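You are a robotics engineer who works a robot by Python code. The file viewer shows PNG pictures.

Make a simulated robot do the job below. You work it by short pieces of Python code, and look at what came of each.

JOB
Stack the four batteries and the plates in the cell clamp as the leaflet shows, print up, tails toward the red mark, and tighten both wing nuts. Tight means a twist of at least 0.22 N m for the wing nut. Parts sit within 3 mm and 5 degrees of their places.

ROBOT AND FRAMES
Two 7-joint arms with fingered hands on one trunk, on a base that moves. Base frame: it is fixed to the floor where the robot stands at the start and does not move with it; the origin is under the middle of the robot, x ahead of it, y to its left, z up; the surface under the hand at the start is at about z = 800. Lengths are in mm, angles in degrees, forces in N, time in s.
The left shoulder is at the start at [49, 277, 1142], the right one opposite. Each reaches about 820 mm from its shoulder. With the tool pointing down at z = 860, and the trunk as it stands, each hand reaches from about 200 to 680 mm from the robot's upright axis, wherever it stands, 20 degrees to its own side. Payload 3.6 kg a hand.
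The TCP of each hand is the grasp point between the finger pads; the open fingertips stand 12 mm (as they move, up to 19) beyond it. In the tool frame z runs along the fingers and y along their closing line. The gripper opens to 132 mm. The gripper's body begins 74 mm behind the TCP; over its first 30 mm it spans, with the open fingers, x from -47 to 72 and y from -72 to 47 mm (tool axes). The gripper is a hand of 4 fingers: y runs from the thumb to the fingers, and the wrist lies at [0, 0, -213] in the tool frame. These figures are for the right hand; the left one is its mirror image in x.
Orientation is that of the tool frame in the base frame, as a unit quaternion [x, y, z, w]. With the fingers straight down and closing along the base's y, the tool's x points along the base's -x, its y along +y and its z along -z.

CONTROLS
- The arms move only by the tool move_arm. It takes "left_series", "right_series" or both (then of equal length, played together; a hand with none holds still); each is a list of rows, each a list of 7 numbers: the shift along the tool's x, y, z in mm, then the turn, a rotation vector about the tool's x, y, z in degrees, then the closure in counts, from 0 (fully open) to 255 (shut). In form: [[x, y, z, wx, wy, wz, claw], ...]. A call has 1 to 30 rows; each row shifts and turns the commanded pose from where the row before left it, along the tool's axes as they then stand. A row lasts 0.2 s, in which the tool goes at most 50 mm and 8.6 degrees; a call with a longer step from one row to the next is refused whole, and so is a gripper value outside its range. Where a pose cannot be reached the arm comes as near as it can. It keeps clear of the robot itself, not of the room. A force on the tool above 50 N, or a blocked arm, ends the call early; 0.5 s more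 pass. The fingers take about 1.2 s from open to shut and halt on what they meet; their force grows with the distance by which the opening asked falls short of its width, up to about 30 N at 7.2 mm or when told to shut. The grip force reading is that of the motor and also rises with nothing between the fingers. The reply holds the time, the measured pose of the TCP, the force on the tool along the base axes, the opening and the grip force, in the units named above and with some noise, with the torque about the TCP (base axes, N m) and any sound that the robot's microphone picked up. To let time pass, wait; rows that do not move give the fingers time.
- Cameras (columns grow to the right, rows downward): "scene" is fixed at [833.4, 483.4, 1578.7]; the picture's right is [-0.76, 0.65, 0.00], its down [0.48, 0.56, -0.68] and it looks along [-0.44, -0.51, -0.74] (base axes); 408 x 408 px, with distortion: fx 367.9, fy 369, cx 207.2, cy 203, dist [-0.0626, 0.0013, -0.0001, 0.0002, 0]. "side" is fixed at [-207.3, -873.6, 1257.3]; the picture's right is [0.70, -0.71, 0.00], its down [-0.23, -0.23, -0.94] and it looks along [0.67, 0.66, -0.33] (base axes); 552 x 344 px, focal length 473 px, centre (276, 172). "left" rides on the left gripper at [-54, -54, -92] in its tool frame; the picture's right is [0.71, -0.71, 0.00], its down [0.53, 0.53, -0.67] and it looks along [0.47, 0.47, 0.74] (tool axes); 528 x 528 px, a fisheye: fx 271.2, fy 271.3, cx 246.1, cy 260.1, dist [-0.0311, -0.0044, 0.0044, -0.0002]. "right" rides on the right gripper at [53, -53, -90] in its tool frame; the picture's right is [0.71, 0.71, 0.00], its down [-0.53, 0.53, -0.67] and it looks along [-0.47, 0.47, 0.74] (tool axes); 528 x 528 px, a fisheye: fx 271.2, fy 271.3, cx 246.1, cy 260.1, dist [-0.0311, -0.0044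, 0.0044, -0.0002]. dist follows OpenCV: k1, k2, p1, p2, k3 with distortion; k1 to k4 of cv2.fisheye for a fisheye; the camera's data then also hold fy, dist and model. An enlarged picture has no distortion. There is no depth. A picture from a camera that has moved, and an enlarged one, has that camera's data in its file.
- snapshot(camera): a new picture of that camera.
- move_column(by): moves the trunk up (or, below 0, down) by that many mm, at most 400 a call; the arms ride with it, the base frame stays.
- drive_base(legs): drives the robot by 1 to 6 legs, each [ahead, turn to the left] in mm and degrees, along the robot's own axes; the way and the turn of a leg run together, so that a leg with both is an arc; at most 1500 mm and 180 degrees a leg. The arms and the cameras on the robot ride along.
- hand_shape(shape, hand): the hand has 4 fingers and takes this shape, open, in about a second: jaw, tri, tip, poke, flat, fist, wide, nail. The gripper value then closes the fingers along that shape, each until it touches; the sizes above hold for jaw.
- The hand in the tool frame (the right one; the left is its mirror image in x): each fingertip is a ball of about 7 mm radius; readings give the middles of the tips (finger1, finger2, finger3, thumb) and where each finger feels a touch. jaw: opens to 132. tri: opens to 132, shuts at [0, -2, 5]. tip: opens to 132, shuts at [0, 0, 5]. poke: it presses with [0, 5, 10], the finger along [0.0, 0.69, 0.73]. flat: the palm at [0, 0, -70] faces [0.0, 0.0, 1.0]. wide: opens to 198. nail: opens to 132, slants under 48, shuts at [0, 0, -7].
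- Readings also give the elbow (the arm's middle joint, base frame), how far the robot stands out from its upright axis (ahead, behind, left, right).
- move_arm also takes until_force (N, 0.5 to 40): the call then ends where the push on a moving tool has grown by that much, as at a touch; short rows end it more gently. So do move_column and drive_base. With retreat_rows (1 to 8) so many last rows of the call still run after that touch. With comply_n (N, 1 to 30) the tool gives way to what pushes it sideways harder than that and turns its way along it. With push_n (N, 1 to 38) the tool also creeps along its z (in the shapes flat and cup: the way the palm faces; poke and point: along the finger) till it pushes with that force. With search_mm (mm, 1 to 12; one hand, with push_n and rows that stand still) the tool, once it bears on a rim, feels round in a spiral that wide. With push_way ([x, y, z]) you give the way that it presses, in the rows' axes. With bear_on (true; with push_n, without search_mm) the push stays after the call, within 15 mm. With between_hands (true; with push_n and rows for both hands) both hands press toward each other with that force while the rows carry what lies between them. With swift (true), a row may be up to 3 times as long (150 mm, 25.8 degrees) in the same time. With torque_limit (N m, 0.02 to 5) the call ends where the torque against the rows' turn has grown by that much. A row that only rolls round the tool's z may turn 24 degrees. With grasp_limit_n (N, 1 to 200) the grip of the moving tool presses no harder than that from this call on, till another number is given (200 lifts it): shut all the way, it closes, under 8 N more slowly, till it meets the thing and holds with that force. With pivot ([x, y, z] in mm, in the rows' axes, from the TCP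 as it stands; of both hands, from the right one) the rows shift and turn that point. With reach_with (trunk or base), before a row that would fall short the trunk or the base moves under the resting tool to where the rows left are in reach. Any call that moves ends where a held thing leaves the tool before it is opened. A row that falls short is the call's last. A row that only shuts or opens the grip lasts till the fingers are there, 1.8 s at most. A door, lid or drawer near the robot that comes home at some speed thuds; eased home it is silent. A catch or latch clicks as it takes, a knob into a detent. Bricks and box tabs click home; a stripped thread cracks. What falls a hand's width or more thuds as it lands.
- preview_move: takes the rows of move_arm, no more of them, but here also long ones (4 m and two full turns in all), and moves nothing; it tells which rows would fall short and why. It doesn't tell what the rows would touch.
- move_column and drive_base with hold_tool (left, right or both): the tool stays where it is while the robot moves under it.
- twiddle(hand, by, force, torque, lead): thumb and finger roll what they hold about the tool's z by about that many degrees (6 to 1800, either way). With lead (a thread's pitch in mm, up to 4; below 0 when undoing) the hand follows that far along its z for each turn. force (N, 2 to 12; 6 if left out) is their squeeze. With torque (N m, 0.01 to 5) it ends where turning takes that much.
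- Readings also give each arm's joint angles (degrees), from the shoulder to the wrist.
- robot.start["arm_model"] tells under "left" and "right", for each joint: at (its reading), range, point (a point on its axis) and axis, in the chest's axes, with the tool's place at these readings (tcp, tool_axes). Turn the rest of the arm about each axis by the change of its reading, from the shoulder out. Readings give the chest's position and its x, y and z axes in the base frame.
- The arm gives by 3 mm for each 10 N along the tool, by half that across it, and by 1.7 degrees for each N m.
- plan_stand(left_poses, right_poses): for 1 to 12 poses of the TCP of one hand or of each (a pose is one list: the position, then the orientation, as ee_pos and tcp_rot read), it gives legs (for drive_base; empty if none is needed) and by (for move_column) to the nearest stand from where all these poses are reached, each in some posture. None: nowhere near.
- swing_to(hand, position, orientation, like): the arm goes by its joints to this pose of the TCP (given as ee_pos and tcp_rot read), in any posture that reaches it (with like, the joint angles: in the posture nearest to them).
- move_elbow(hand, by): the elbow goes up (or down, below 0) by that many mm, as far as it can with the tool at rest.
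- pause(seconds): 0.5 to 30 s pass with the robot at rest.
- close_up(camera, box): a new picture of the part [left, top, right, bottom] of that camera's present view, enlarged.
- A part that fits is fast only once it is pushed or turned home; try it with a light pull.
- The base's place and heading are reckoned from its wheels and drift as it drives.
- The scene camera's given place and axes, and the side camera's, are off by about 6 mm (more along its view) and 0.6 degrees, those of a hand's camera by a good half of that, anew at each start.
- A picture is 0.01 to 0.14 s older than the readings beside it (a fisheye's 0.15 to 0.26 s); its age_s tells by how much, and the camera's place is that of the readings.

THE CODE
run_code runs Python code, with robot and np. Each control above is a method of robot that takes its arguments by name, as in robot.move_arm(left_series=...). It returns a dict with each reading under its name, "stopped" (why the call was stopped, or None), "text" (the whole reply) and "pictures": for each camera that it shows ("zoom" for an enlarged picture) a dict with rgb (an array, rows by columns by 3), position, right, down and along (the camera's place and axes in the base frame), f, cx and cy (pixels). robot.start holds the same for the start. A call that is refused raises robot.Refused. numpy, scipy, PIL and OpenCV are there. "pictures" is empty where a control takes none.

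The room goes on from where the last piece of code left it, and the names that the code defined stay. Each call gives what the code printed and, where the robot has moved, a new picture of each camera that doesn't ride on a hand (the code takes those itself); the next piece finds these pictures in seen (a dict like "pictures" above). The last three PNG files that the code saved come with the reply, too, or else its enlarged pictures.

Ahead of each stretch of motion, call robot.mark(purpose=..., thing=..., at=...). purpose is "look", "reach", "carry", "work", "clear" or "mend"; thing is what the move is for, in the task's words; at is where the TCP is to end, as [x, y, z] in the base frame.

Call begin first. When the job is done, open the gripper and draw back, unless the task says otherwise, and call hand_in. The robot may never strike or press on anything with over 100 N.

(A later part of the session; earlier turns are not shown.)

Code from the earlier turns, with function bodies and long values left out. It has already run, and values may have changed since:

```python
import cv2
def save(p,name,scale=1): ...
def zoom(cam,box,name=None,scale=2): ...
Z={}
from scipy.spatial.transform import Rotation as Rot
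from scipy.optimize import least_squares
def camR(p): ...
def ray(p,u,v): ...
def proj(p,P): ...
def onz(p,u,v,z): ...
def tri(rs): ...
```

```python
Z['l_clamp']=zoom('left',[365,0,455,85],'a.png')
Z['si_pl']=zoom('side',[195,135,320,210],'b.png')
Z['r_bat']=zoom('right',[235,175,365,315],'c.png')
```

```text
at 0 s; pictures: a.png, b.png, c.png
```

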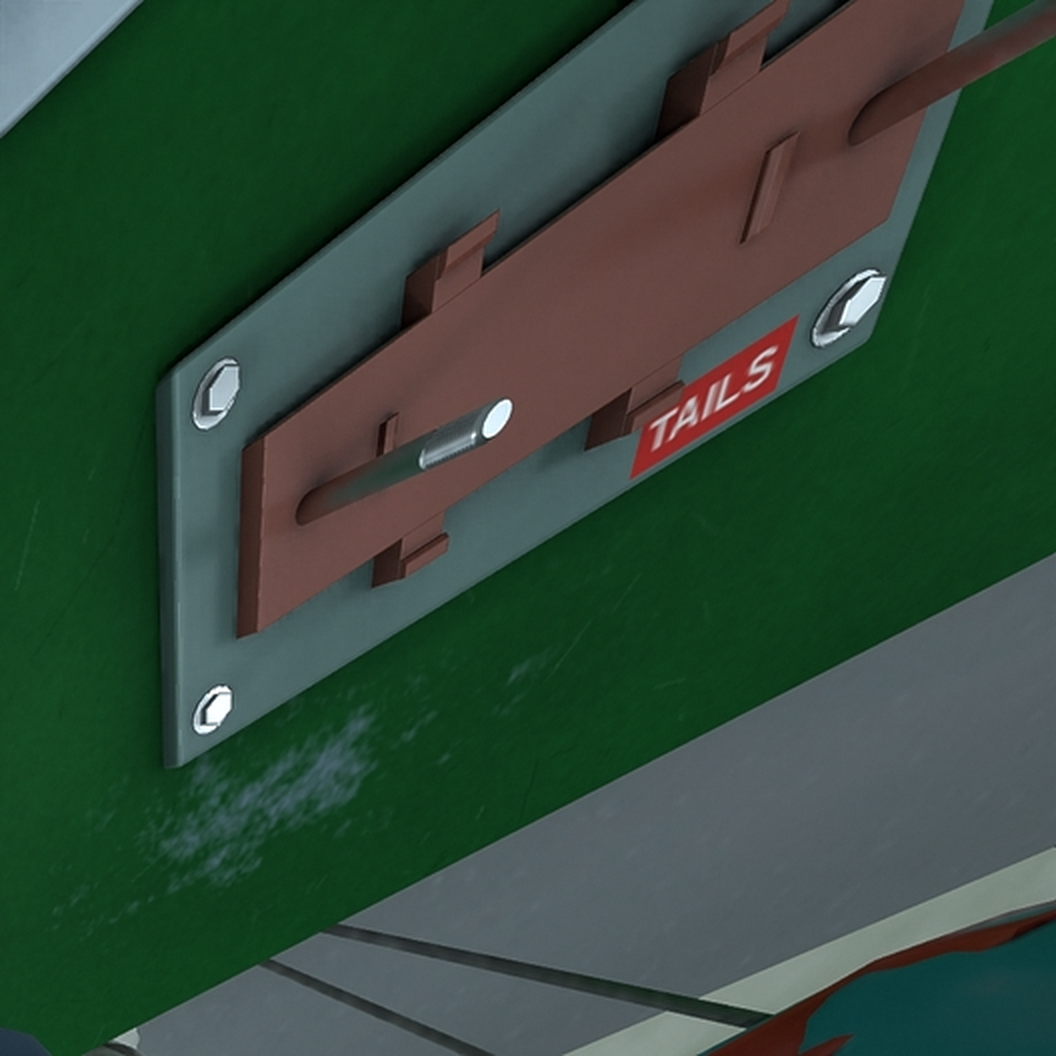

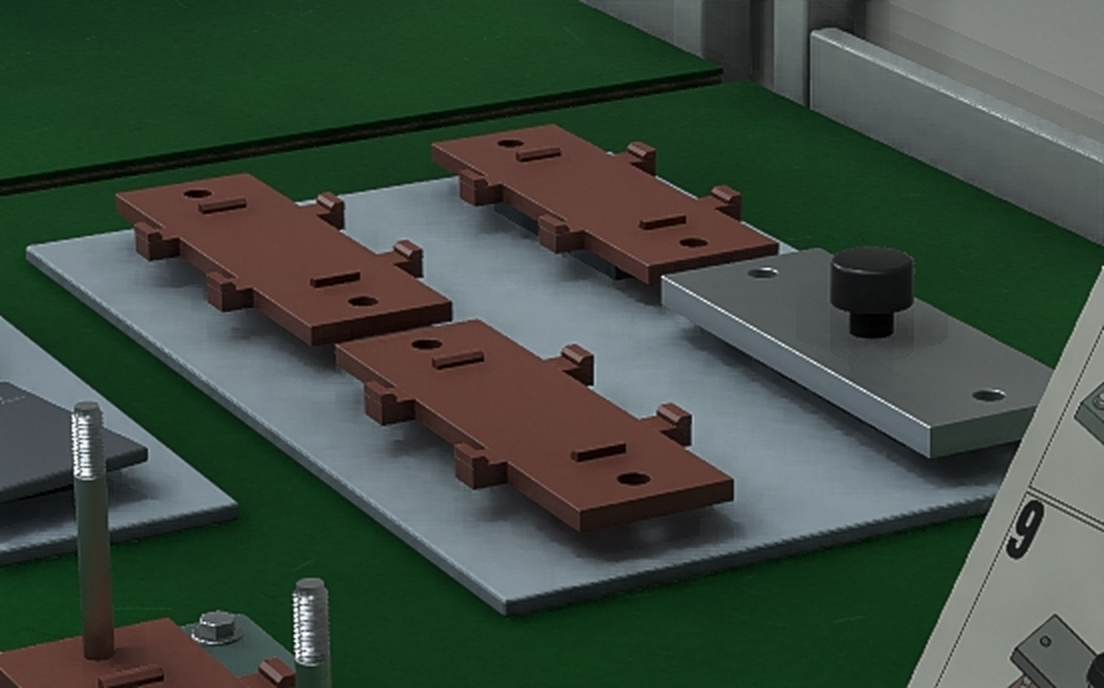

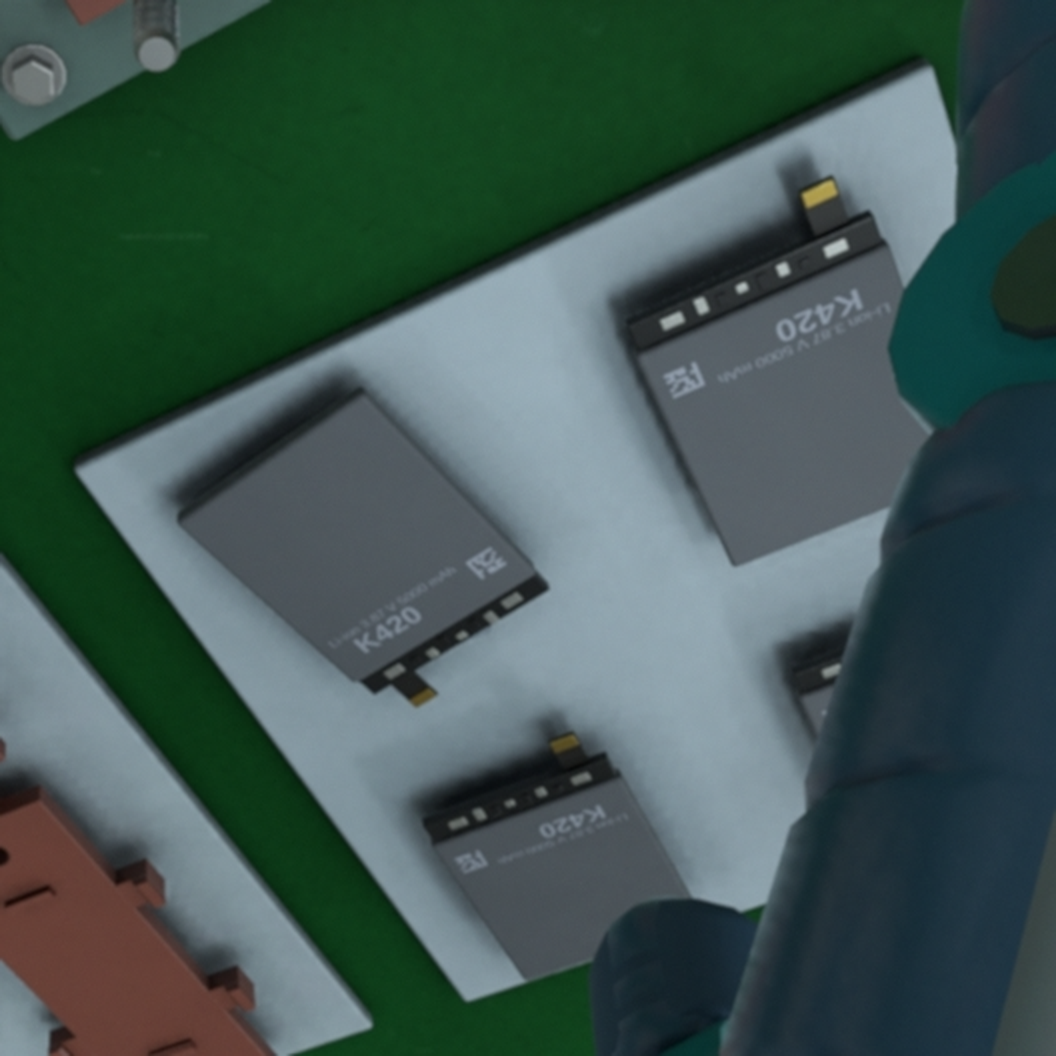

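```python
OBS={
'sc_clamp':dict(pA=(290,85),pB=(504,401),cAf=(198,276),cAn=(364,226),cBn=(616,602),cBf=(441,660),bAf=(127,293),bAn=(408,207),bBn=(692,621),bBf=(389,725)),
'si_clamp':dict(pB=(403,39),pA=(621,212),cBn=(308,282),cBf=(485,246),cAf=(751,478),cAn=(558,526),bBn=(236,309),bBf=(531,246),bAf=(832,499),bAn=(503,582),P1a=(936,110)),
'r_clamp':dict(pA=(389,486),pB=(688,993),cAn=(485,338),cAf=(332,466),cBf=(643,975),cBn=(770,903),bAn=(523,249),bAf=(264,471),bBf=(614,1007),bBn=(827,889)),
'l_clamp':dict(pB=(497,418),cBf=(266,434),cBn=(257,632),cAn=(889,218),bBf=(224,385),bBn=(218,706),bAn=(864,296)),
'sc_bat':dict(T1=(5,209),T2=(449,43),T3=(802,510),T4=(298,746),U2=(208,782),P2b=(38,762),
  B1bl=(65,204),B1br=(177,137),B1hr=(302,265),B1hl=(190,338),B1g=(226,348),
  B2bl=(538,207),B2br=(417,256),B2hr=(319,112),B2hl=(434,70),B2g=(403,62),
  B3bl=(481,584),B3br=(340,645),B3hr=(234,463),B3hl=(367,407),B3g=(331,395),
  B4bl=(726,455),B4br=(598,512),B4hr=(480,343),B4hl=(604,292),B4g=(568,282)),
'l_bat':dict(T1=(682,214),T4=(153,678),T3=(390,1033),U2=(104,589),P2a=(298,39),P2b=(16,375),
  B1bl=(659,322),B1br=(728,495),B1hr=(561,665),B1hl=(482,535),B1g=(474,582),
  B2br=(563,782),B2bl=(603,888),B2hr=(727,683),B2g=(770,773),
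  B3br=(215,712),B3bl=(289,831),B3hr=(358,600),B3hl=(423,737),B3g=(432,703),
  B4br=(356,914),B4bl=(407,1000),B4hr=(482,838),B4hl=(526,930),B4g=(538,908)),
'r_bat':dict(T1=(76,469),T2=(930,65),T4=(468,1001),U2=(372,1025),pB=(156,53),bBf=(32,79),B1bl=(180,518),B1br=(364,391),B1hr=(549,587),B1hl=(374,693),B1g=(424,697),B2br=(736,566),B2hr=(629,325),B2hl=(870,216),B2g=(819,194),B3hr=(425,824),B3hl=(608,757),B3g=(565,744)),
'r_pl':dict(T1=(726,326),T4=(1029,738),U1=(455,133),U2=(956,757),U3=(543,895),P1a=(357,297),P1b=(595,551),P2a=(662,625),P2b=(824,798),P3a=(418,723),P3b=(597,874)),
'si_bat':dict(T2=(170,584),T1=(1072,405),T4=(704,113),U2=(821,97),pB=(891,287),P2b=(1023,34),B1br=(757,394),B1bl=(965,337),B1hr=(579,305),B1g=(722,256),B2br=(384,314),B2bl=(142,354),B2hr=(484,427),B2hl=(237,472),B2g=(288,487),B3br=(634,96),B3bl=(427,129),B3hr=(737,186),B3hl=(524,220),B3g=(571,231),B4br=(235,166),B4hr=(321,262),B4hl=(91,301),B4g=(136,314)),
'sc_pl':dict(U1=(459,28),U2=(736,568),U3=(254,793),U4=(67,162),P1a=(381,68),P1b=(465,248),P2a=(498,321),P2b=(606,553),P3a=(262,417),P3b=(350,671),TPa=(169,139),TPb=(235,334),T1=(581,134)),
'si_pl':dict(U1=(505,602),U2=(27,247),P1a=(633,479),P1b=(426,345),P2a=(363,301),P2b=(197,194),P3a=(693,243),P3b=(510,143),TPa=(988,395),TPb=(763,273),T1=(238,504),pA=(310,584),pB=(87,407)),
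}
def corr(p,c):
    q=dict(p); R=camR(p); R2=Rot.from_rotvec(np.radians(c[3:])).as_matrix()@R
    q['right'],q['down'],q['along']=R2; q['position']=p['position']+R.T@c[:3]; return q
names=sorted({n for o in OBS.values() for n in o})
names=[n for n in names if sum(n in o for o in OBS.values())>=2]
cams=['sc','si','l','r']
P0=np.array([tri([ray(Z[k],o[n][0]/2,o[n][1]/2) for k,o in OBS.items() if n in o])[0] for n in names])
def res(x):
    C={c:x[6*i:6*i+6] for i,c in enumerate(cams)}; P=x[24:].reshape(-1,3); out=[]
    for k,o in OBS.items():
        q=corr(Z[k],C[k.split('_')[0]]); ns=[n for n in o if n in names]
        out.append(((proj(q,P[[names.index(n) for n in ns]])-np.array([o[n] for n in ns])/2)/0.7).ravel())
    for c in cams:
        s=1 if c in('sc','si') else .55
        out.append(C[c]/(np.array([3.5,3.5,6,.4,.4,.4])*s))
    for g in (['T1','T2','T3','T4','U1','U2','U3'],['P1a','P1b','P2a','P2b','P3a','P3b'],['cAf','cAn','cBf','cBn'],['pA','pB']):
        z=P[[names.index(n) for n in g],2]; out.append((z-z.mean())/0.2)
    return np.concatenate(out)
s=least_squares(res,np.r_[np.zeros(24),P0.ravel()],loss='soft_l1')
print(np.sqrt(np.mean(s.fun**2)),np.abs(s.fun).max())
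CC={c:s.x[6*i:6*i+6] for i,c in enumerate(cams)};PT=dict(zip(names,s.x[24:].reshape(-1,3)))
for c in cams: print(c,CC[c])
for n in names: print(n,PT[n])
```

```text
0.572317269378605 2.3573014219929953
sc [ 2.63 -0.49  0.15 -0.47 -0.08  0.47]
si [-0.98  5.7   0.29  0.27  0.33  0.25]
l [-0.15 -2.02 -0.26  0.11 -0.02 -0.07]
r [ 0.18  1.77 -7.78  0.11  0.34  0.07]
B1bl [472.62  42.24 818.51]
B1br [414.21  45.59 818.93]
B1g [468.39 136.8  816.59]
B1hl [476.77 124.74 817.98]
B1hr [419.14 127.35 818.49]
B2bl [323.97 170.02 819.58]
B2br [380.55 154.89 819.08]
B2g [308.95  77.52 816.93]
B2hl [303.34  89.82 818.47]
B2hr [358.28  75.09 818.29]
B3bl [466.27 272.09 818.82]
B3br [522.57 256.1  819.18]
B3g [451.28 179.42 816.84]
B3hl [445.21 191.99 817.9 ]
B3hr [500.83 177.07 817.47]
B4bl [355.63 295.22 818.37]
B4br [412.13 279.85 819.25]
B4g [340.3  202.71 816.75]
B4hl [335.04 215.47 818.23]
B4hr [390.63 200.53 818.23]
P1a [552.25 -78.64 821.22]
P1b [585.81  48.4  821.19]
P2a [598.76  93.45 821.22]
P2b [632.35 220.81 821.18]
P3a [715.74  62.89 821.17]
P3b [749.52 190.13 821.19]
T1 [487.49  19.63 803.75]
T2 [276.61  75.78 803.69]
T3 [342.95 325.42 803.69]
T4 [553.9  269.52 803.76]
TPa [ 668.85 -108.99  824.41]
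TPb [702.9   17.74 824.32]
U1 [494.13 -87.98 803.68]
U2 [586.47 258.08 803.62]
U3 [806.14 200.09 803.71]
bAf [ 369.61 -233.61  816.02]
bAn [ 288.72 -211.84  816.07]
bBf [413.97 -64.29 815.3 ]
bBn [333.27 -42.56 815.43]
cAf [ 354.84 -220.86  822.33]
cAn [ 307.3  -208.26  822.39]
cBf [395.18 -67.65 822.43]
cBn [347.95 -54.7  822.41]
pA [ 334.66 -201.4   890.07]
pB [368.2  -74.37 890.08]
at 0 s; pictures: none, as the robot has not moved
```

```python
def ortho(p,c,ang,z,w,h,s=6,grid=10):
    # top view: image right = direction ang, image up = ang+90
    a=np.radians(ang); ex=np.array([np.cos(a),np.sin(a),0]); ey=np.array([-np.sin(a),np.cos(a),0])
    U,V=np.meshgrid((np.arange(int(w*s))+.5)/s-w/2, h/2-(np.arange(int(h*s))+.5)/s)
    P=np.array([c[0],c[1],z])+U[...,None]*ex+V[...,None]*ey
    uv=proj(p,P.reshape(-1,3)).reshape(*U.shape,2).astype(np.float32)-0.5
    im=cv2.remap(p['rgb'],uv[...,0],uv[...,1],cv2.INTER_CUBIC)
    im=np.ascontiguousarray((255*(im/255.)**0.7).astype(np.uint8))
    if grid:
        for g in np.arange(-(w//2//grid)*grid,w/2,grid):
            for k in np.arange(-(h//2//grid)*grid,h/2,grid):
                cv2.drawMarker(im,(int((g+w/2)*s),int((h/2-k)*s)),(255,255,0) if (g==0 or k==0) else (0,255,255),cv2.MARKER_CROSS,5,1)
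    return im
def ZC(k): return corr(Z[k],CC[k.split('_')[0]])
C0=(PT['pA']+PT['pB'])/2; d=PT['pB']-PT['pA']; A0=np.degrees(np.arctan2(d[1],d[0])); print(C0,A0,np.linalg.norm(d))
im=np.vstack([ortho(ZC('r_clamp'),C0,A0,822.4,180,90),ortho(ZC('sc_clamp'),C0,A0,822.4,180,90)]); save(im,'a.png')
Z['sc_P2']=zoom('scene',[155,272,225,345]); Z['sc_B3']=zoom('scene',[215,262,283,325]); Z['l_B3']=zoom('left',[170,50,260,135])
c=(PT['P2a']+PT['P2b'])/2
cb=(PT['B3bl']+PT['B3br']+PT['B3hl']+PT['B3hr'])/4
im=np.vstack([ortho(ZC('sc_P2'),c,75.2,821.2,180,90),np.hstack([ortho(ZC('sc_B3'),cb,74.8,819,110,90)[:,:600],ortho(ZC('l_B3'),cb,74.8,819,110,90)[:,:480]])]); save(im,'b.png')
Z['si_cl2']=zoom('side',[190,200,258,250],'c.png')
```

```text
[ 351.43 -137.88  890.08] 75.21008844678974 131.38057947605796
at 0 s; pictures: a.png, b.png, c.png
```

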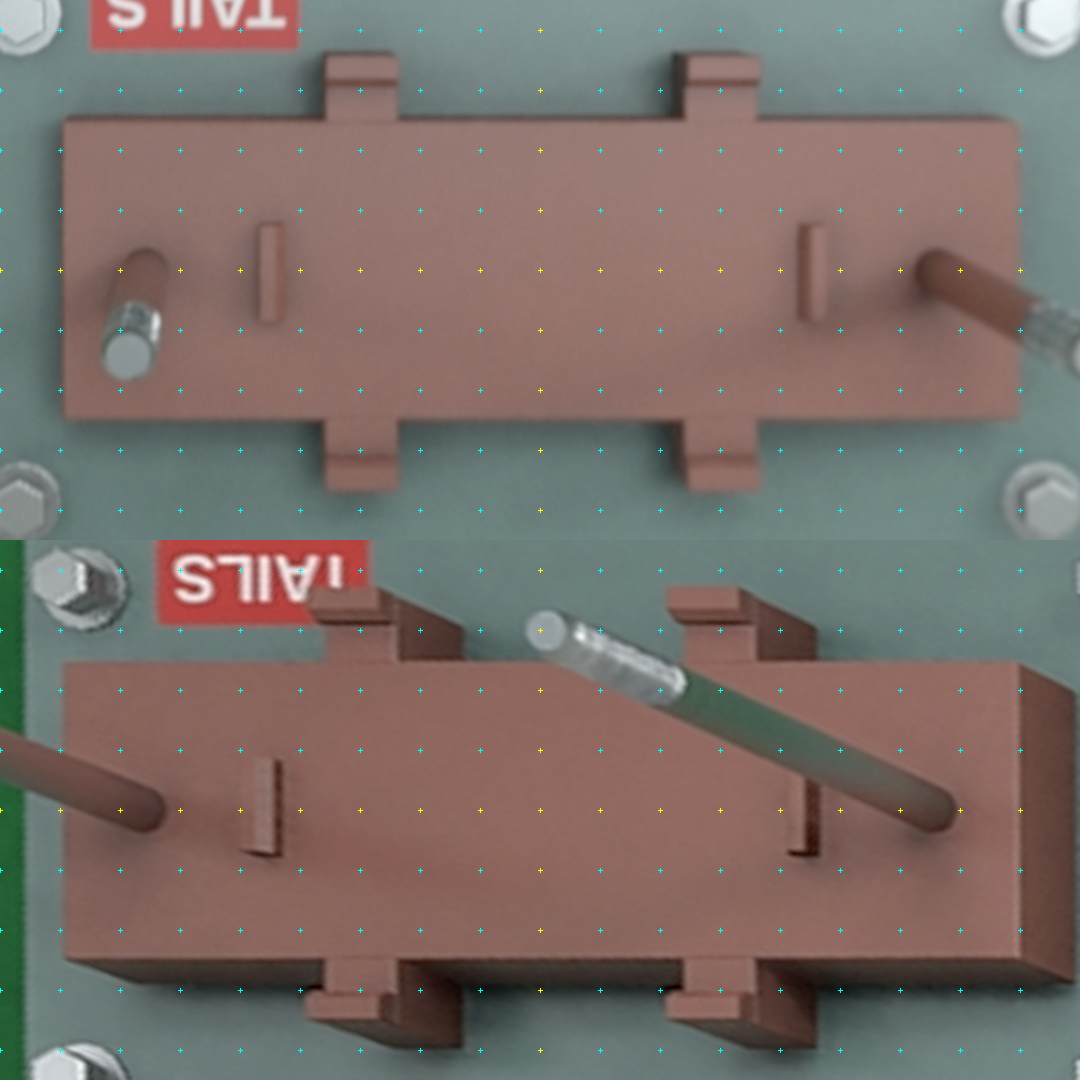

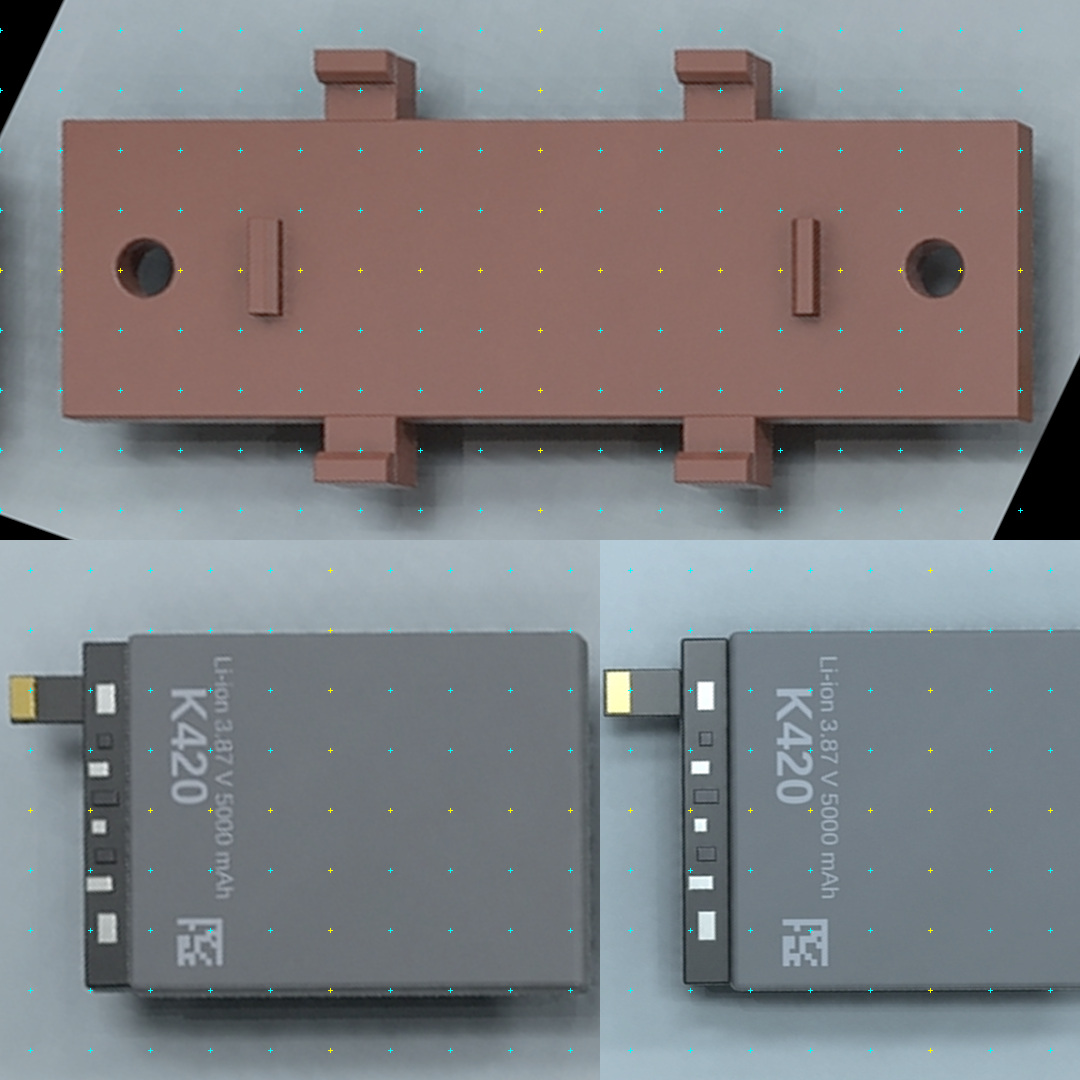

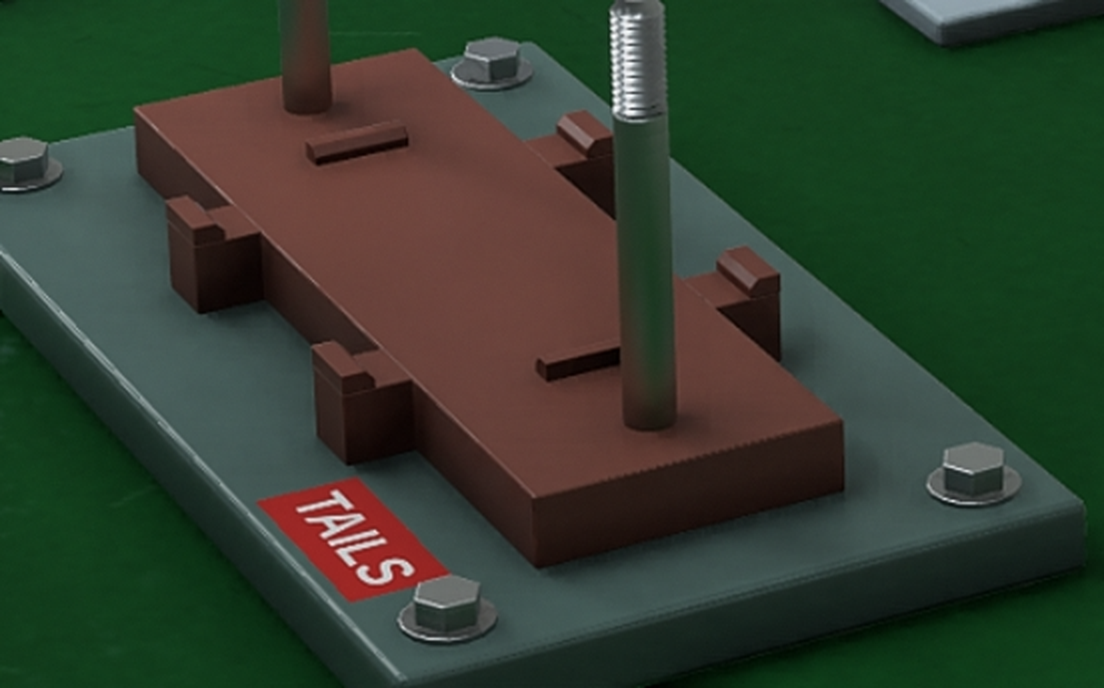

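```python
am=robot.start['arm_model']
for h in am:
    print(h); 
    v=am[h]
    if isinstance(v,dict):
        for k in v: print('  ',k,v[k])
    else: print(v)
sc0=corr(robot.start['pictures']['scene'],CC['sc'])
for uv in [(348,312),(200,122),(260,200),(165,408),(80,400),(20,140)]: print(uv,onz(sc0,*uv,800))
for uv in [(216,305),(528,391),(163,250),(259,330),(452,364),(600,381)]: print('nut',uv,onz(ZC('sc_nut'),uv[0]/2,uv[1]/2,812),onz(ZC('sc_nut'),uv[0]/2,uv[1]/2,820))
for uv in [(142,183),(84,209),(51,131),(127,181)]: print('leaflet foot',onz(sc0,*uv,800))
```

```text
left
   at [91.3, 57.29, -48.43, 100.66, -73.43, 114.6, -21.49]
   range [[-66.0, 170.0], [-23.0, 147.0], [-147.0, 147.0], [2.0, 144.0], [-164.0, 164.0], [-115.0, 115.0], [-172.0, 172.0]]
   point [[18.9, 214.6, 1.5], [39.0, 276.5, 21.1], [110.5, 333.6, 40.6], [291.1, 445.2, 99.8], [344.7, 380.7, 147.9], [406.7, 215.0, 231.9], [408.9, 215.0, 176.9]]
   axis [[0.0003, -0.9553, -0.2955], [-0.0236, -0.2955, 0.9551], [-0.7645, -0.6103, -0.2077], [0.4452, -0.2667, -0.8548], [-0.3168, 0.846, -0.429], [0.9297, 0.3665, 0.0362], [-0.0389, 0.0, 0.9992]]
   slides [False, False, False, False, False, False, False]
   tcp [415.0, 215.0, 19.1]
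   tool_axes [[-0.9992, -0.0003, -0.0389], [-0.0003, 1.0, 0.0], [0.0389, 0.0, -0.9992]]
right
   at [91.86, 44.35, -46.6, 116.76, 110.24, -110.83, 6.81]
   range [[-66.0, 170.0], [-23.0, 147.0], [-147.0, 147.0], [2.0, 144.0], [-164.0, 164.0], [-115.0, 115.0], [-172.0, 172.0]]
   point [[18.9, -214.6, 1.5], [39.0, -276.5, 21.3], [122.2, -316.5, 36.6], [325.4, -385.9, 86.1], [341.1, -300.7, 129.0], [316.7, -118.9, 197.7], [318.8, -118.9, 142.8]]
   axis [[-0.0003, -0.9553, 0.2955], [0.0334, -0.2953, -0.9548], [0.8891, -0.4276, 0.1633], [-0.3379, -0.3724, 0.8644], [-0.1246, 0.928, 0.3511], [0.9922, 0.1186, 0.0387], [0.039, 0.0001, -0.9992]]
   slides [False, False, False, False, False, False, False]
   tcp [325.0, -118.9, -15.0]
   tool_axes [[-0.9992, 0.0, -0.039], [0.0, 1.0, 0.0001], [0.039, 0.0001, -0.9992]]
(348, 312) [330.27 403.07 800.  ]
(200, 122) [ 117.25 -390.7   800.  ]
(260, 200) [231.6  23.9 800. ]
(165, 408) [769.42 293.66 800.  ]
(80, 400) [890.29 176.03 800.  ]
(20, 140) [ 666.33 -716.21  800.  ]
nut (216, 305) [ 719.7  -246.14  812.  ] [ 720.86 -238.52  820.  ]
nut (528, 391) [ 676.77 -177.31  812.  ] [ 678.38 -170.4   820.  ]
nut (163, 250) [ 721.85 -269.56  812.  ] [ 722.99 -261.7   820.  ]
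nut (259, 330) [ 715.42 -232.89  812.  ] [ 716.63 -225.41  820.  ]
nut (452, 364) [ 686.27 -195.47  812.  ] [ 687.78 -188.37  820.  ]
nut (600, 381) [ 662.9  -169.45  812.  ] [ 664.65 -162.62  820.  ]
leaflet foot [ 456.6  -257.17  800.  ]
leaflet foot [ 643.55 -274.56  800.  ]
leaflet foot [ 559.87 -693.64  800.  ]
leaflet foot [ 487.11 -294.26  800.  ]
at 0 s; pictures: none, as the robot has not moved
```

```python
def Rdown(yaw):
    # tool z down, tool y along base heading yaw
    a=np.radians(yaw); y=np.array([np.cos(a),np.sin(a),0]); z=np.array([0,0,-1.]); return np.stack([np.cross(y,z),y,z],1)
def pose(p,yaw): return [float(x) for x in p]+[float(x) for x in Rot.from_matrix(Rdown(yaw)).as_quat()]
BC={b:(PT[b+'bl']+PT[b+'br']+PT[b+'hl']+PT[b+'hr'])/4 for b in ['B1','B2','B3','B4']}
PC={b:(PT[b+'a']+PT[b+'b'])/2 for b in ['P1','P2','P3','TP']}
print(BC,PC)
N1=np.array([676.8,-177.3,812]);N2=np.array([719.7,-246.1,812])
def ps(**k):
    try:
        r=robot.plan_stand(**k); return r.get('text') if isinstance(r,dict) else r
    except robot.Refused as e: return 'REF '+str(e)
cl=[C0[0],C0[1],828]; ch=[C0[0],C0[1],930]
for yaw in (165.2,-14.8):
    print(yaw,'L bat',ps(left_poses=[pose(BC[b],yaw) for b in BC]+[pose(cl,yaw),pose(ch,yaw)]))
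    print(yaw,'L pl',ps(left_poses=[pose(PC[b],yaw) for b in PC]+[pose(cl,yaw),pose(ch,yaw)]))
    print(yaw,'R pl',ps(right_poses=[pose(PC[b],yaw) for b in PC]+[pose(cl,yaw),pose(ch,yaw)]))
    print(yaw,'R nut',ps(right_poses=[pose(N1,yaw),pose(N2,yaw),pose(PC['TP'],yaw),pose(PT['pA'],yaw),pose(PT['pB'],yaw)]))
```

```text
{'B1': array([445.68,  84.98, 818.48]), 'B2': array([341.54, 122.45, 818.86]), 'B3': array([483.72, 224.31, 818.34]), 'B4': array([373.36, 247.77, 818.52])} {'P1': array([569.03, -15.12, 821.2 ]), 'P2': array([615.56, 157.13, 821.2 ]), 'P3': array([732.63, 126.51, 821.18]), 'TP': array([685.88, -45.62, 824.36])}
165.2 L bat legs: [[0.0, -45.0], [106.1, 0.0], [0.0, 45.0]]
by: 0.0
165.2 L pl legs: [[0.0, -45.0], [106.1, 0.0], [0.0, 15.0]]
by: 0.0
165.2 R pl legs: [[0.0, 76.0], [309.2, 0.0], [0.0, -46.0]]
by: 0.0
165.2 R nut legs: [[0.0, -90.0], [-150.0, 0.0], [0.0, 120.0]]
by: -200.0
-14.8 L bat legs: [[0.0, -45.0], [106.1, 0.0], [0.0, 45.0]]
by: 0.0
-14.8 L pl legs: [[0.0, -45.0], [106.1, 0.0], [0.0, 15.0]]
by: 0.0
-14.8 R pl legs: [[0.0, 76.0], [309.2, 0.0], [0.0, -46.0]]
by: 0.0
-14.8 R nut legs: [[0.0, -90.0], [-150.0, 0.0], [0.0, 120.0]]
by: -200.0
at 0 s; pictures: scene, side
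```

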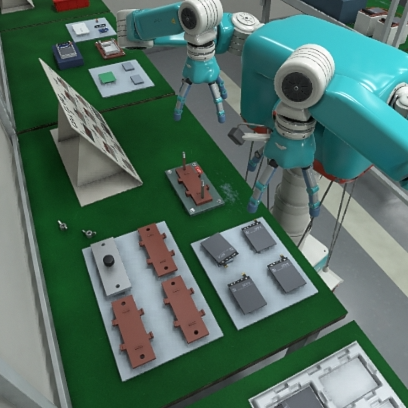

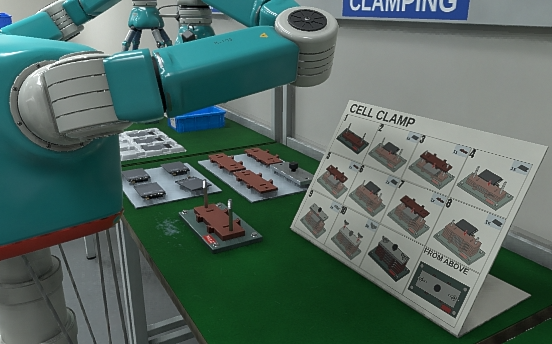

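```python
def fk(h,q,full=False):
    m=am[h]; R=np.eye(3); t=np.zeros(3); pts=[]; axs=[]
    for i in range(7):
        p=np.array(m['point'][i]); a=np.array(m['axis'][i]); a=a/np.linalg.norm(a)
        pts.append(R@p+t); axs.append(R@a)
        Ri=Rot.from_rotvec(a*np.radians(q[i]-m['at'][i])).as_matrix()
        t=R@(p-Ri@p)+t; R=R@Ri
    P=R@np.array(m['tcp'])+t; Rt=R@np.array(m['tool_axes']).T
    return (P,Rt,np.array(pts),np.array(axs)) if full else (P,Rt)
CH0=(np.array(robot.start['chest position']),np.array(robot.start['chest axes']).T)
def chest(dx=0,dy=0,hd=0,dz=0,base=CH0):
    Rz=Rot.from_euler('z',hd,degrees=True).as_matrix(); return Rz@base[0]+[dx,dy,dz],Rz@base[1]
def ik(h,P,R,ch,q0=None,marg=3,it=60):
    Pc=ch[1].T@(np.array(P)-ch[0]); Rc=ch[1].T@R
    rg=np.array(am[h]['range']); lo=rg[:,0]+marg; hi=rg[:,1]-marg
    q=np.clip(np.array(am[h]['at'] if q0 is None else q0,float),lo,hi)
    for k in range(it):
        p,r,pts,axs=fk(h,q,True)
        e=np.r_[Pc-p,200*Rot.from_matrix(Rc@r.T).as_rotvec()]
        if np.linalg.norm(e)<0.3: break
        J=np.vstack([np.cross(axs,p-pts).T,200*axs.T]); free=np.ones(7,bool)
        es=e*min(1,80/np.linalg.norm(e))
        for _ in range(3):
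            Jf=J*free; dq=np.degrees(Jf.T@np.linalg.solve(Jf@Jf.T+100*np.eye(6),es))
            bad=((q+dq<lo)&(q<=lo+1e-6))|((q+dq>hi)&(q>=hi-1e-6))
            if not (bad&free).any(): break
            free&=~bad
        q=np.clip(q+dq,lo,hi)
    return q,np.linalg.norm(e),ch[1]@pts[3]+ch[0]
for h in ['left','right']:
    p,r=fk(h,robot.start[h+'_joint angles']); print(CH0[1]@p+CH0[0])
T={**{k:np.r_[v[:2],820] for k,v in BC.items()},**{k:np.r_[v[:2],822] for k,v in PC.items()},'cl':np.r_[C0[:2],830],'clh':np.r_[C0[:2],920],'N1':N1,'N2':N2,'pA':PT['pA']+[0,0,5],'pB':PT['pB']+[0,0,5]}
for st in [(0,0,0),(100,0,0),(120,0,0)]:
  print(st)
  for h in ['left','right']:
    for k,P in T.items():
        q,e,el=ik(h,P,Rdown(90),chest(*st))
        print(' ',h,k,np.round(q),round(e,1),np.round(el))
```

```text
[ 425.51  215.84 1125.62]
[ 334.59 -118.07 1095.16]
(0, 0, 0)
  left B1 [  71.   31.  -71.   94. -105.   88.  -16.] 0.0 [ 341.  354. 1052.]
  left B2 [  65.   41.  -72.  121. -109.   90.    1.] 0.0 [ 318.  411. 1043.]
  left B3 [  64.   49.  -64.   94. -104.   86.  -34.] 0.1 [ 301.  448. 1058.]
  left B4 [  55.   61.  -64.  122. -107.   86.  -20.] 0.1 [ 250.  508. 1061.]
  left P1 [ 88.  -8. -69.  11. -99.  80. -55.] 1.7 [ 319.  126. 1086.]
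  left P2 [  79.   19.  -66.   37. -102.   83.  -59.] 0.1 [ 356.  280. 1074.]
  left P3 [ 88.  -4. -71.  17. -91.  75. -91.] 344.0 [ 297.   89. 1097.]
  left TP [ 91.   1. -89.  39. -69.  80. -77.] 311.5 [ 279.   73. 1076.]
  left cl [  85.   -4.  -77.   71. -102.   85.    1.] 0.2 [ 327.  149. 1072.]
  left clh [ 95.  -1. -71.  75. -93.  91.   3.] 0.0 [ 337.  151. 1129.]
  left N1 [ 94. -20. -90.   5. -64. 100. -98.] 215.9 [ 316.  116. 1107.]
  left N2 [ 95.  -3. -91.  36. -63.  76. -42.] 349.0 [ 357.  213. 1135.]
  left pA [ 98. -14. -72.  56. -94.  88.  -2.] 0.0 [ 297.   85. 1120.]
  left pB [ 88.  10. -72.  87. -97.  91.   3.] 0.0 [ 355.  215. 1106.]
  right B1 [ 81.   2. -72.  61.  75. -86. -16.] 0.2 [ 338. -183. 1061.]
  right B2 [ 82.  -1. -77.  77.  75. -87.   4.] 0.1 [ 331. -166. 1057.]
  right B3 [ 93. -20. -79.  22.  88. -70. -29.] 52.1 [ 278.  -64. 1102.]
  right B4 [100. -20. -95.  40. 105. -70.  -9.] 97.0 [ 279.  -71. 1078.]
  right P1 [ 82.   5. -67.  34.  76. -84. -46.] 0.1 [ 345. -195. 1073.]
  right P2 [ 94. -20. -90.   5. 112. -89. -68.] 142.9 [ 328. -135. 1112.]
  right P3 [ 93.   4. -90.  36. 114. -77. -49.] 287.0 [ 362. -248. 1138.]
  right TP [ 89.  -9. -68.  17.  84. -75. -78.] 290.0 [ 282.  -68. 1103.]
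  right cl [ 62.  43. -67. 121.  72. -93.  -3.] 0.0 [ 308. -424. 1037.]
  right clh [  71.   46.  -59.  124.   85. -100.    0.] 0.0 [ 322. -422. 1086.]
  right N1 [ 84.  11. -82.  10.  99. -79. -76.] 81.3 [ 356. -329. 1095.]
  right N2 [ 84.   7. -73.  16.  91. -76. -97.] 293.2 [ 330. -147. 1087.]
  right pA [ 61.  57. -56. 132.  82. -98.  -6.] 0.0 [ 277. -483. 1074.]
  right pB [ 74.  34. -65. 113.  81. -97.   1.] 0.0 [ 345. -361. 1077.]
(100, 0, 0)
  left B1 [  68.   35.  -74.  116. -108.   90.    3.] 0.0 [ 433.  374. 1043.]
  left B2 [  64.   39.  -78.  138. -114.   94.   20.] 0.1 [ 416.  402. 1027.]
  left B3 [  58.   57.  -65.  119. -107.   87.  -18.] 0.1 [ 368.  489. 1056.]
  left B4 [  25.   50.  -36.  141. -120.  112.  -18.] 0.7 [267. 500. 939.]
  left P1 [  79.   13.  -73.   71. -104.   86.  -18.] 0.1 [ 452.  249. 1062.]
  left P2 [  70.   37.  -67.   82. -104.   87.  -33.] 0.2 [ 435.  382. 1058.]
  left P3 [ 83.  10. -69.  19. -98.  81. -65.] 10.6 [ 444.  182. 1088.]
  left TP [ 89.  -7. -77.  23. -91.  78. -54.] 138.6 [ 379.   69. 1095.]
  left cl [  86.   -6.  -80.   88. -102.   86.   20.] 0.0 [ 423.  141. 1070.]
  left clh [ 97.  -2. -73.  91. -92.  90.  22.] 0.0 [ 432.  140. 1134.]
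  left N1 [ 93.  20. -93.  90. -74.  61. -15.] 143.8 [ 379.   70. 1089.]
  left N2 [ 97.   1. -89.  49. -60.  80. -52.] 342.6 [ 456.  211. 1144.]
  left pA [ 99. -15. -74.  74. -93.  87.  18.] 0.0 [ 394.   82. 1123.]
  left pB [ 89.   8. -74. 104. -96.  90.  23.] 0.2 [ 453.  203. 1108.]
  right B1 [ 79.   5. -76.  86.  74. -88.   5.] 0.0 [ 442. -204. 1052.]
  right B2 [ 82.  -4. -81.  93.  75. -87.  23.] 0.1 [ 426. -154. 1056.]
  right B3 [ 94. -20. -80.  36.  87. -76. -13.] 27.7 [ 375.  -59. 1120.]
  right B4 [ 93. -20. -76.  52.  77. -79.  10.] 74.9 [ 365.  -47. 1159.]
  right P1 [ 75.  18. -70.  77.  74. -88. -19.] 0.3 [ 451. -279. 1051.]
  right P2 [ 94. -20. -82.   5.  97. -80. -48.] 65.5 [ 423. -129. 1095.]
  right P3 [ 93.   9. -92.  61. 111. -70. -49.] 220.1 [ 379.  -71. 1078.]
  right TP [ 82.   7. -66.  32.  76. -84. -50.] 0.2 [ 448. -207. 1074.]
  right cl [ 61.  42. -73. 139.  68. -96.  16.] 0.0 [ 404. -422. 1025.]
  right clh [  62.   37.  -52.  141.   85. -112.   19.] 5.8 [ 418. -397. 1029.]
  right N1 [ 71.  30. -63.  60.  74. -86. -48.] 0.3 [ 443. -346. 1053.]
  right N2 [ 73.  29. -61.  41.  75. -84. -66.] 0.3 [ 447. -338. 1062.]
  right pA [  51.   47.  -47.  141.   85. -112.    7.] 34.4 [ 372. -459. 1008.]
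  right pB [ 75.  32. -69. 132.  81. -97.  22.] 0.1 [ 447. -351. 1075.]
(120, 0, 0)
  left B1 [  68.   34.  -75.  119. -109.   90.    7.] 0.0 [ 452.  374. 1041.]
  left B2 [  57.   36.  -74.  141. -117.  101.   21.] 0.3 [420. 397. 990.]
  left B3 [  57.   58.  -65.  123. -107.   87.  -15.] 0.1 [ 382.  495. 1056.]
  left B4 [  25.   50.  -37.  141. -118.  112.  -17.] 13.7 [286. 500. 939.]
  left P1 [  78.   15.  -73.   77. -104.   86.  -14.] 0.1 [ 472.  257. 1060.]
  left P2 [  69.   39.  -67.   87. -104.   87.  -29.] 0.1 [ 450.  394. 1057.]
  left P3 [  80.   15.  -67.   33. -102.   83.  -58.] 0.1 [ 476.  254. 1076.]
  left TP [ 87.  -2. -75.  30. -96.  80. -42.] 15.6 [ 424.  103. 1086.]
  left cl [  86.   -7.  -81.   91. -103.   86.   24.] 0.0 [ 441.  136. 1071.]
  left clh [ 97.  -3. -73.  94. -91.  89.  26.] 0.0 [ 449.  135. 1136.]
  left N1 [ 97.   8. -95.  67. -68.  68. -16.] 247.8 [ 481.  241. 1161.]
  left N2 [ 96.   1. -89.  51. -64.  76. -46.] 312.1 [ 477.  215. 1141.]
  left pA [ 99. -16. -74.  77. -93.  87.  21.] 0.0 [ 411.   77. 1125.]
  left pB [ 89.   7. -75. 107. -96.  90.  27.] 0.2 [ 471.  197. 1110.]
  right B1 [ 79.   5. -77.  90.  74. -88.   9.] 0.0 [ 461. -204. 1051.]
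  right B2 [ 83.  -5. -82.  95.  75. -87.  26.] 0.1 [ 443. -148. 1056.]
  right B3 [ 96. -20. -85.  41.  92. -75. -10.] 15.2 [ 396.  -59. 1117.]
  right B4 [ 92. -20. -75.  56.  76. -80.  15.] 77.0 [ 384.  -46. 1163.]
  right P1 [ 74.  20. -70.  83.  74. -89. -14.] 0.2 [ 470. -287. 1049.]
  right P2 [ 95. -20. -90.  15. 102. -74. -38.] 19.2 [ 398.  -67. 1090.]
  right P3 [ 93.  29. -94.  99. 105. -62.  -7.] 365.8 [ 475. -347. 1160.]
  right TP [ 79.  12. -67.  46.  75. -85. -42.] 0.0 [ 472. -238. 1066.]
  right cl [  46.   35.  -61.  141.   62. -112.   12.] 4.2 [ 387. -407.  948.]
  right clh [  64.   35.  -54.  141.   88. -112.   23.] 17.1 [ 444. -385. 1030.]
  right N1 [ 69.  33. -63.  68.  74. -87. -44.] 0.1 [ 457. -365. 1049.]
  right N2 [ 70.  34. -61.  53.  75. -85. -60.] 0.0 [ 458. -367. 1056.]
  right pA [  52.   46.  -50.  141.   87. -112.    9.] 47.1 [ 397. -451. 1008.]
  right pB [ 76.  31. -70. 135.  81. -97.  26.] 0.1 [ 469. -344. 1076.]
at 0 s; pictures: none, as the robot has not moved
```

```python
ST={k:v for k,v in robot.start.items()}
def upd(r):
    for k,v in r.items():
        if k not in('pictures',): ST[k]=v
    return r
def cur(h): return np.array(ST[h+'_ee_pos'],float),Rot.from_quat(ST[h+'_tcp_rot']).as_matrix()
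def row(P0,R0,P1,R1,c): return [float(x) for x in np.r_[R0.T@(np.array(P1)-P0),np.degrees(Rot.from_matrix(R0.T@R1).as_rotvec()),c]]
def prev(h,ps):
    P,R=cur(h); rows=[]
    for p,r in ps: rows.append(row(P,R,p,r,0)); P,R=np.array(p,float),r
    try: return robot.preview_move(**{h+'_series':rows})['text']
    except robot.Refused as e: return 'REF '+str(e)
for h,k,yaw in [('left','P3',165),('left','P2',165),('left','P1',165),('left','TP',165),('right','TP',165),('right','N1',90),('right','N2',90),('right','P1',165),('right','P1',-15),('left','cl',165),('left','cl',-15)]:
    print(h,k,yaw,prev(h,[(T[k],Rdown(yaw))]))
```

```text
left P3 165 left hand would fall short: row 1 (row 1: the arm is stretched; short by 131.0 mm and 22.0 degrees; no clear posture reaches the last pose from here; it does with the base 200.0 mm ahead and 0.0 to the left; with reach_with the robot looks for a place from which the rows are in reach)
left fingertips at the last pose, as now bent (base frame): [[751.0, 200.0, 819.0], [662.0, 148.0, 819.0], [713.0, 59.0, 819.0], [803.0, 111.0, 819.0]]
left P2 165 every row is in reach
left fingertips at the last pose, as now bent (base frame): [[634.0, 230.0, 819.0], [544.0, 178.0, 819.0], [596.0, 89.0, 819.0], [686.0, 141.0, 819.0]]
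left P1 165 left hand would fall short: row 1 (row 1: the arm would meet the robot's body; short by 4.0 mm and 1.0 degrees; the last pose is in reach with the trunk moved by -50.0 mm; with reach_with the robot looks for a place from which the rows are in reach)
left fingertips at the last pose, as now bent (base frame): [[588.0, 58.0, 819.0], [498.0, 6.0, 819.0], [550.0, -83.0, 818.0], [639.0, -31.0, 819.0]]
left TP 165 left hand would fall short: row 1 (row 1: the arm is stretched; short by 150.0 mm and 24.0 degrees; no clear posture reaches the last pose from here; it does with the base 200.0 mm ahead and 0.0 to the left; with reach_with the robot looks for a place from which the rows are in reach)
left fingertips at the last pose, as now bent (base frame): [[705.0, 28.0, 819.0], [615.0, -24.0, 819.0], [667.0, -113.0, 819.0], [756.0, -62.0, 819.0]]
right TP 165 right hand would fall short: row 1 (row 1: the arm is stretched; short by 96.0 mm and 16.0 degrees; no clear posture reaches the last pose from here; it does with the base 200.0 mm ahead and 0.0 to the left; with reach_with the robot looks for a place from which the rows are in reach)
right fingertips at the last pose, as now bent (base frame): [[667.0, -115.0, 819.0], [616.0, -27.0, 819.0], [704.0, 24.0, 819.0], [756.0, -64.0, 819.0]]
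right N1 90 right hand would fall short: row 1 (row 1: the arm is stretched; short by 51.0 mm and 0.0 degrees; the last pose is in reach with the trunk moved by -250.0 mm; with reach_with the robot looks for a place from which the rows are in reach)
right fingertips at the last pose, as now bent (base frame): [[605.0, -177.0, 809.0], [677.0, -105.0, 809.0], [749.0, -177.0, 809.0], [677.0, -250.0, 809.0]]
right N2 90 right hand would fall short: row 1 (row 1: the arm is stretched; short by 94.0 mm and 0.0 degrees; no clear posture reaches the last pose from here; it does with the base 100.0 mm ahead and 0.0 to the left and the trunk moved by -150.0; with reach_with the robot looks for a place from which the rows are in reach)
right fingertips at the last pose, as now bent (base frame): [[648.0, -246.0, 809.0], [720.0, -174.0, 809.0], [792.0, -246.0, 809.0], [720.0, -319.0, 809.0]]
right P1 165 every row is in reach
right fingertips at the last pose, as now bent (base frame): [[550.0, -85.0, 819.0], [499.0, 4.0, 819.0], [588.0, 55.0, 819.0], [640.0, -34.0, 819.0]]
right P1 -15 every row is in reach
right fingertips at the last pose, as now bent (base frame): [[588.0, 55.0, 819.0], [639.0, -34.0, 819.0], [550.0, -85.0, 819.0], [498.0, 4.0, 819.0]]
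left cl 165 left hand would fall short: row 1 (row 1: the arm would meet the other arm; short by 145.0 mm and 24.0 degrees; another posture of the arm reaches the last pose; with reach_with the robot looks for a place from which the rows are in reach)
left fingertips at the last pose, as now bent (base frame): [[370.0, -65.0, 826.0], [281.0, -117.0, 826.0], [333.0, -206.0, 826.0], [422.0, -155.0, 826.0]]
left cl -15 left hand would fall short: row 1 (row 1: the arm would meet the other arm; short by 147.0 mm and 33.0 degrees; the last pose is in reach with the trunk moved by -400.0 mm; with reach_with the robot looks for a place from which the rows are in reach)
left fingertips at the last pose, as now bent (base frame): [[333.0, -206.0, 826.0], [422.0, -155.0, 826.0], [370.0, -65.0, 826.0], [281.0, -117.0, 826.0]]
at 0 s; pictures: scene, side
```

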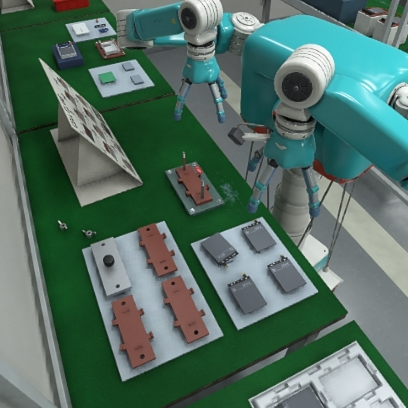

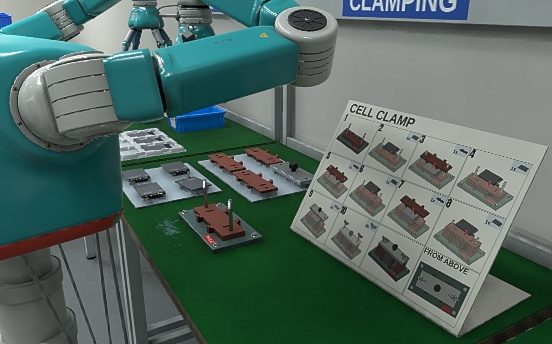

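```python
Z['si_col']=zoom('side',[0,180,260,344],'a.png')
Z['sc_col']=zoom('scene',[230,150,380,340],'b.png')
Z['r_col']=zoom('right',[290,0,500,200],'c.png')
```

```text
at 0 s; pictures: a.png, b.png, c.png
```

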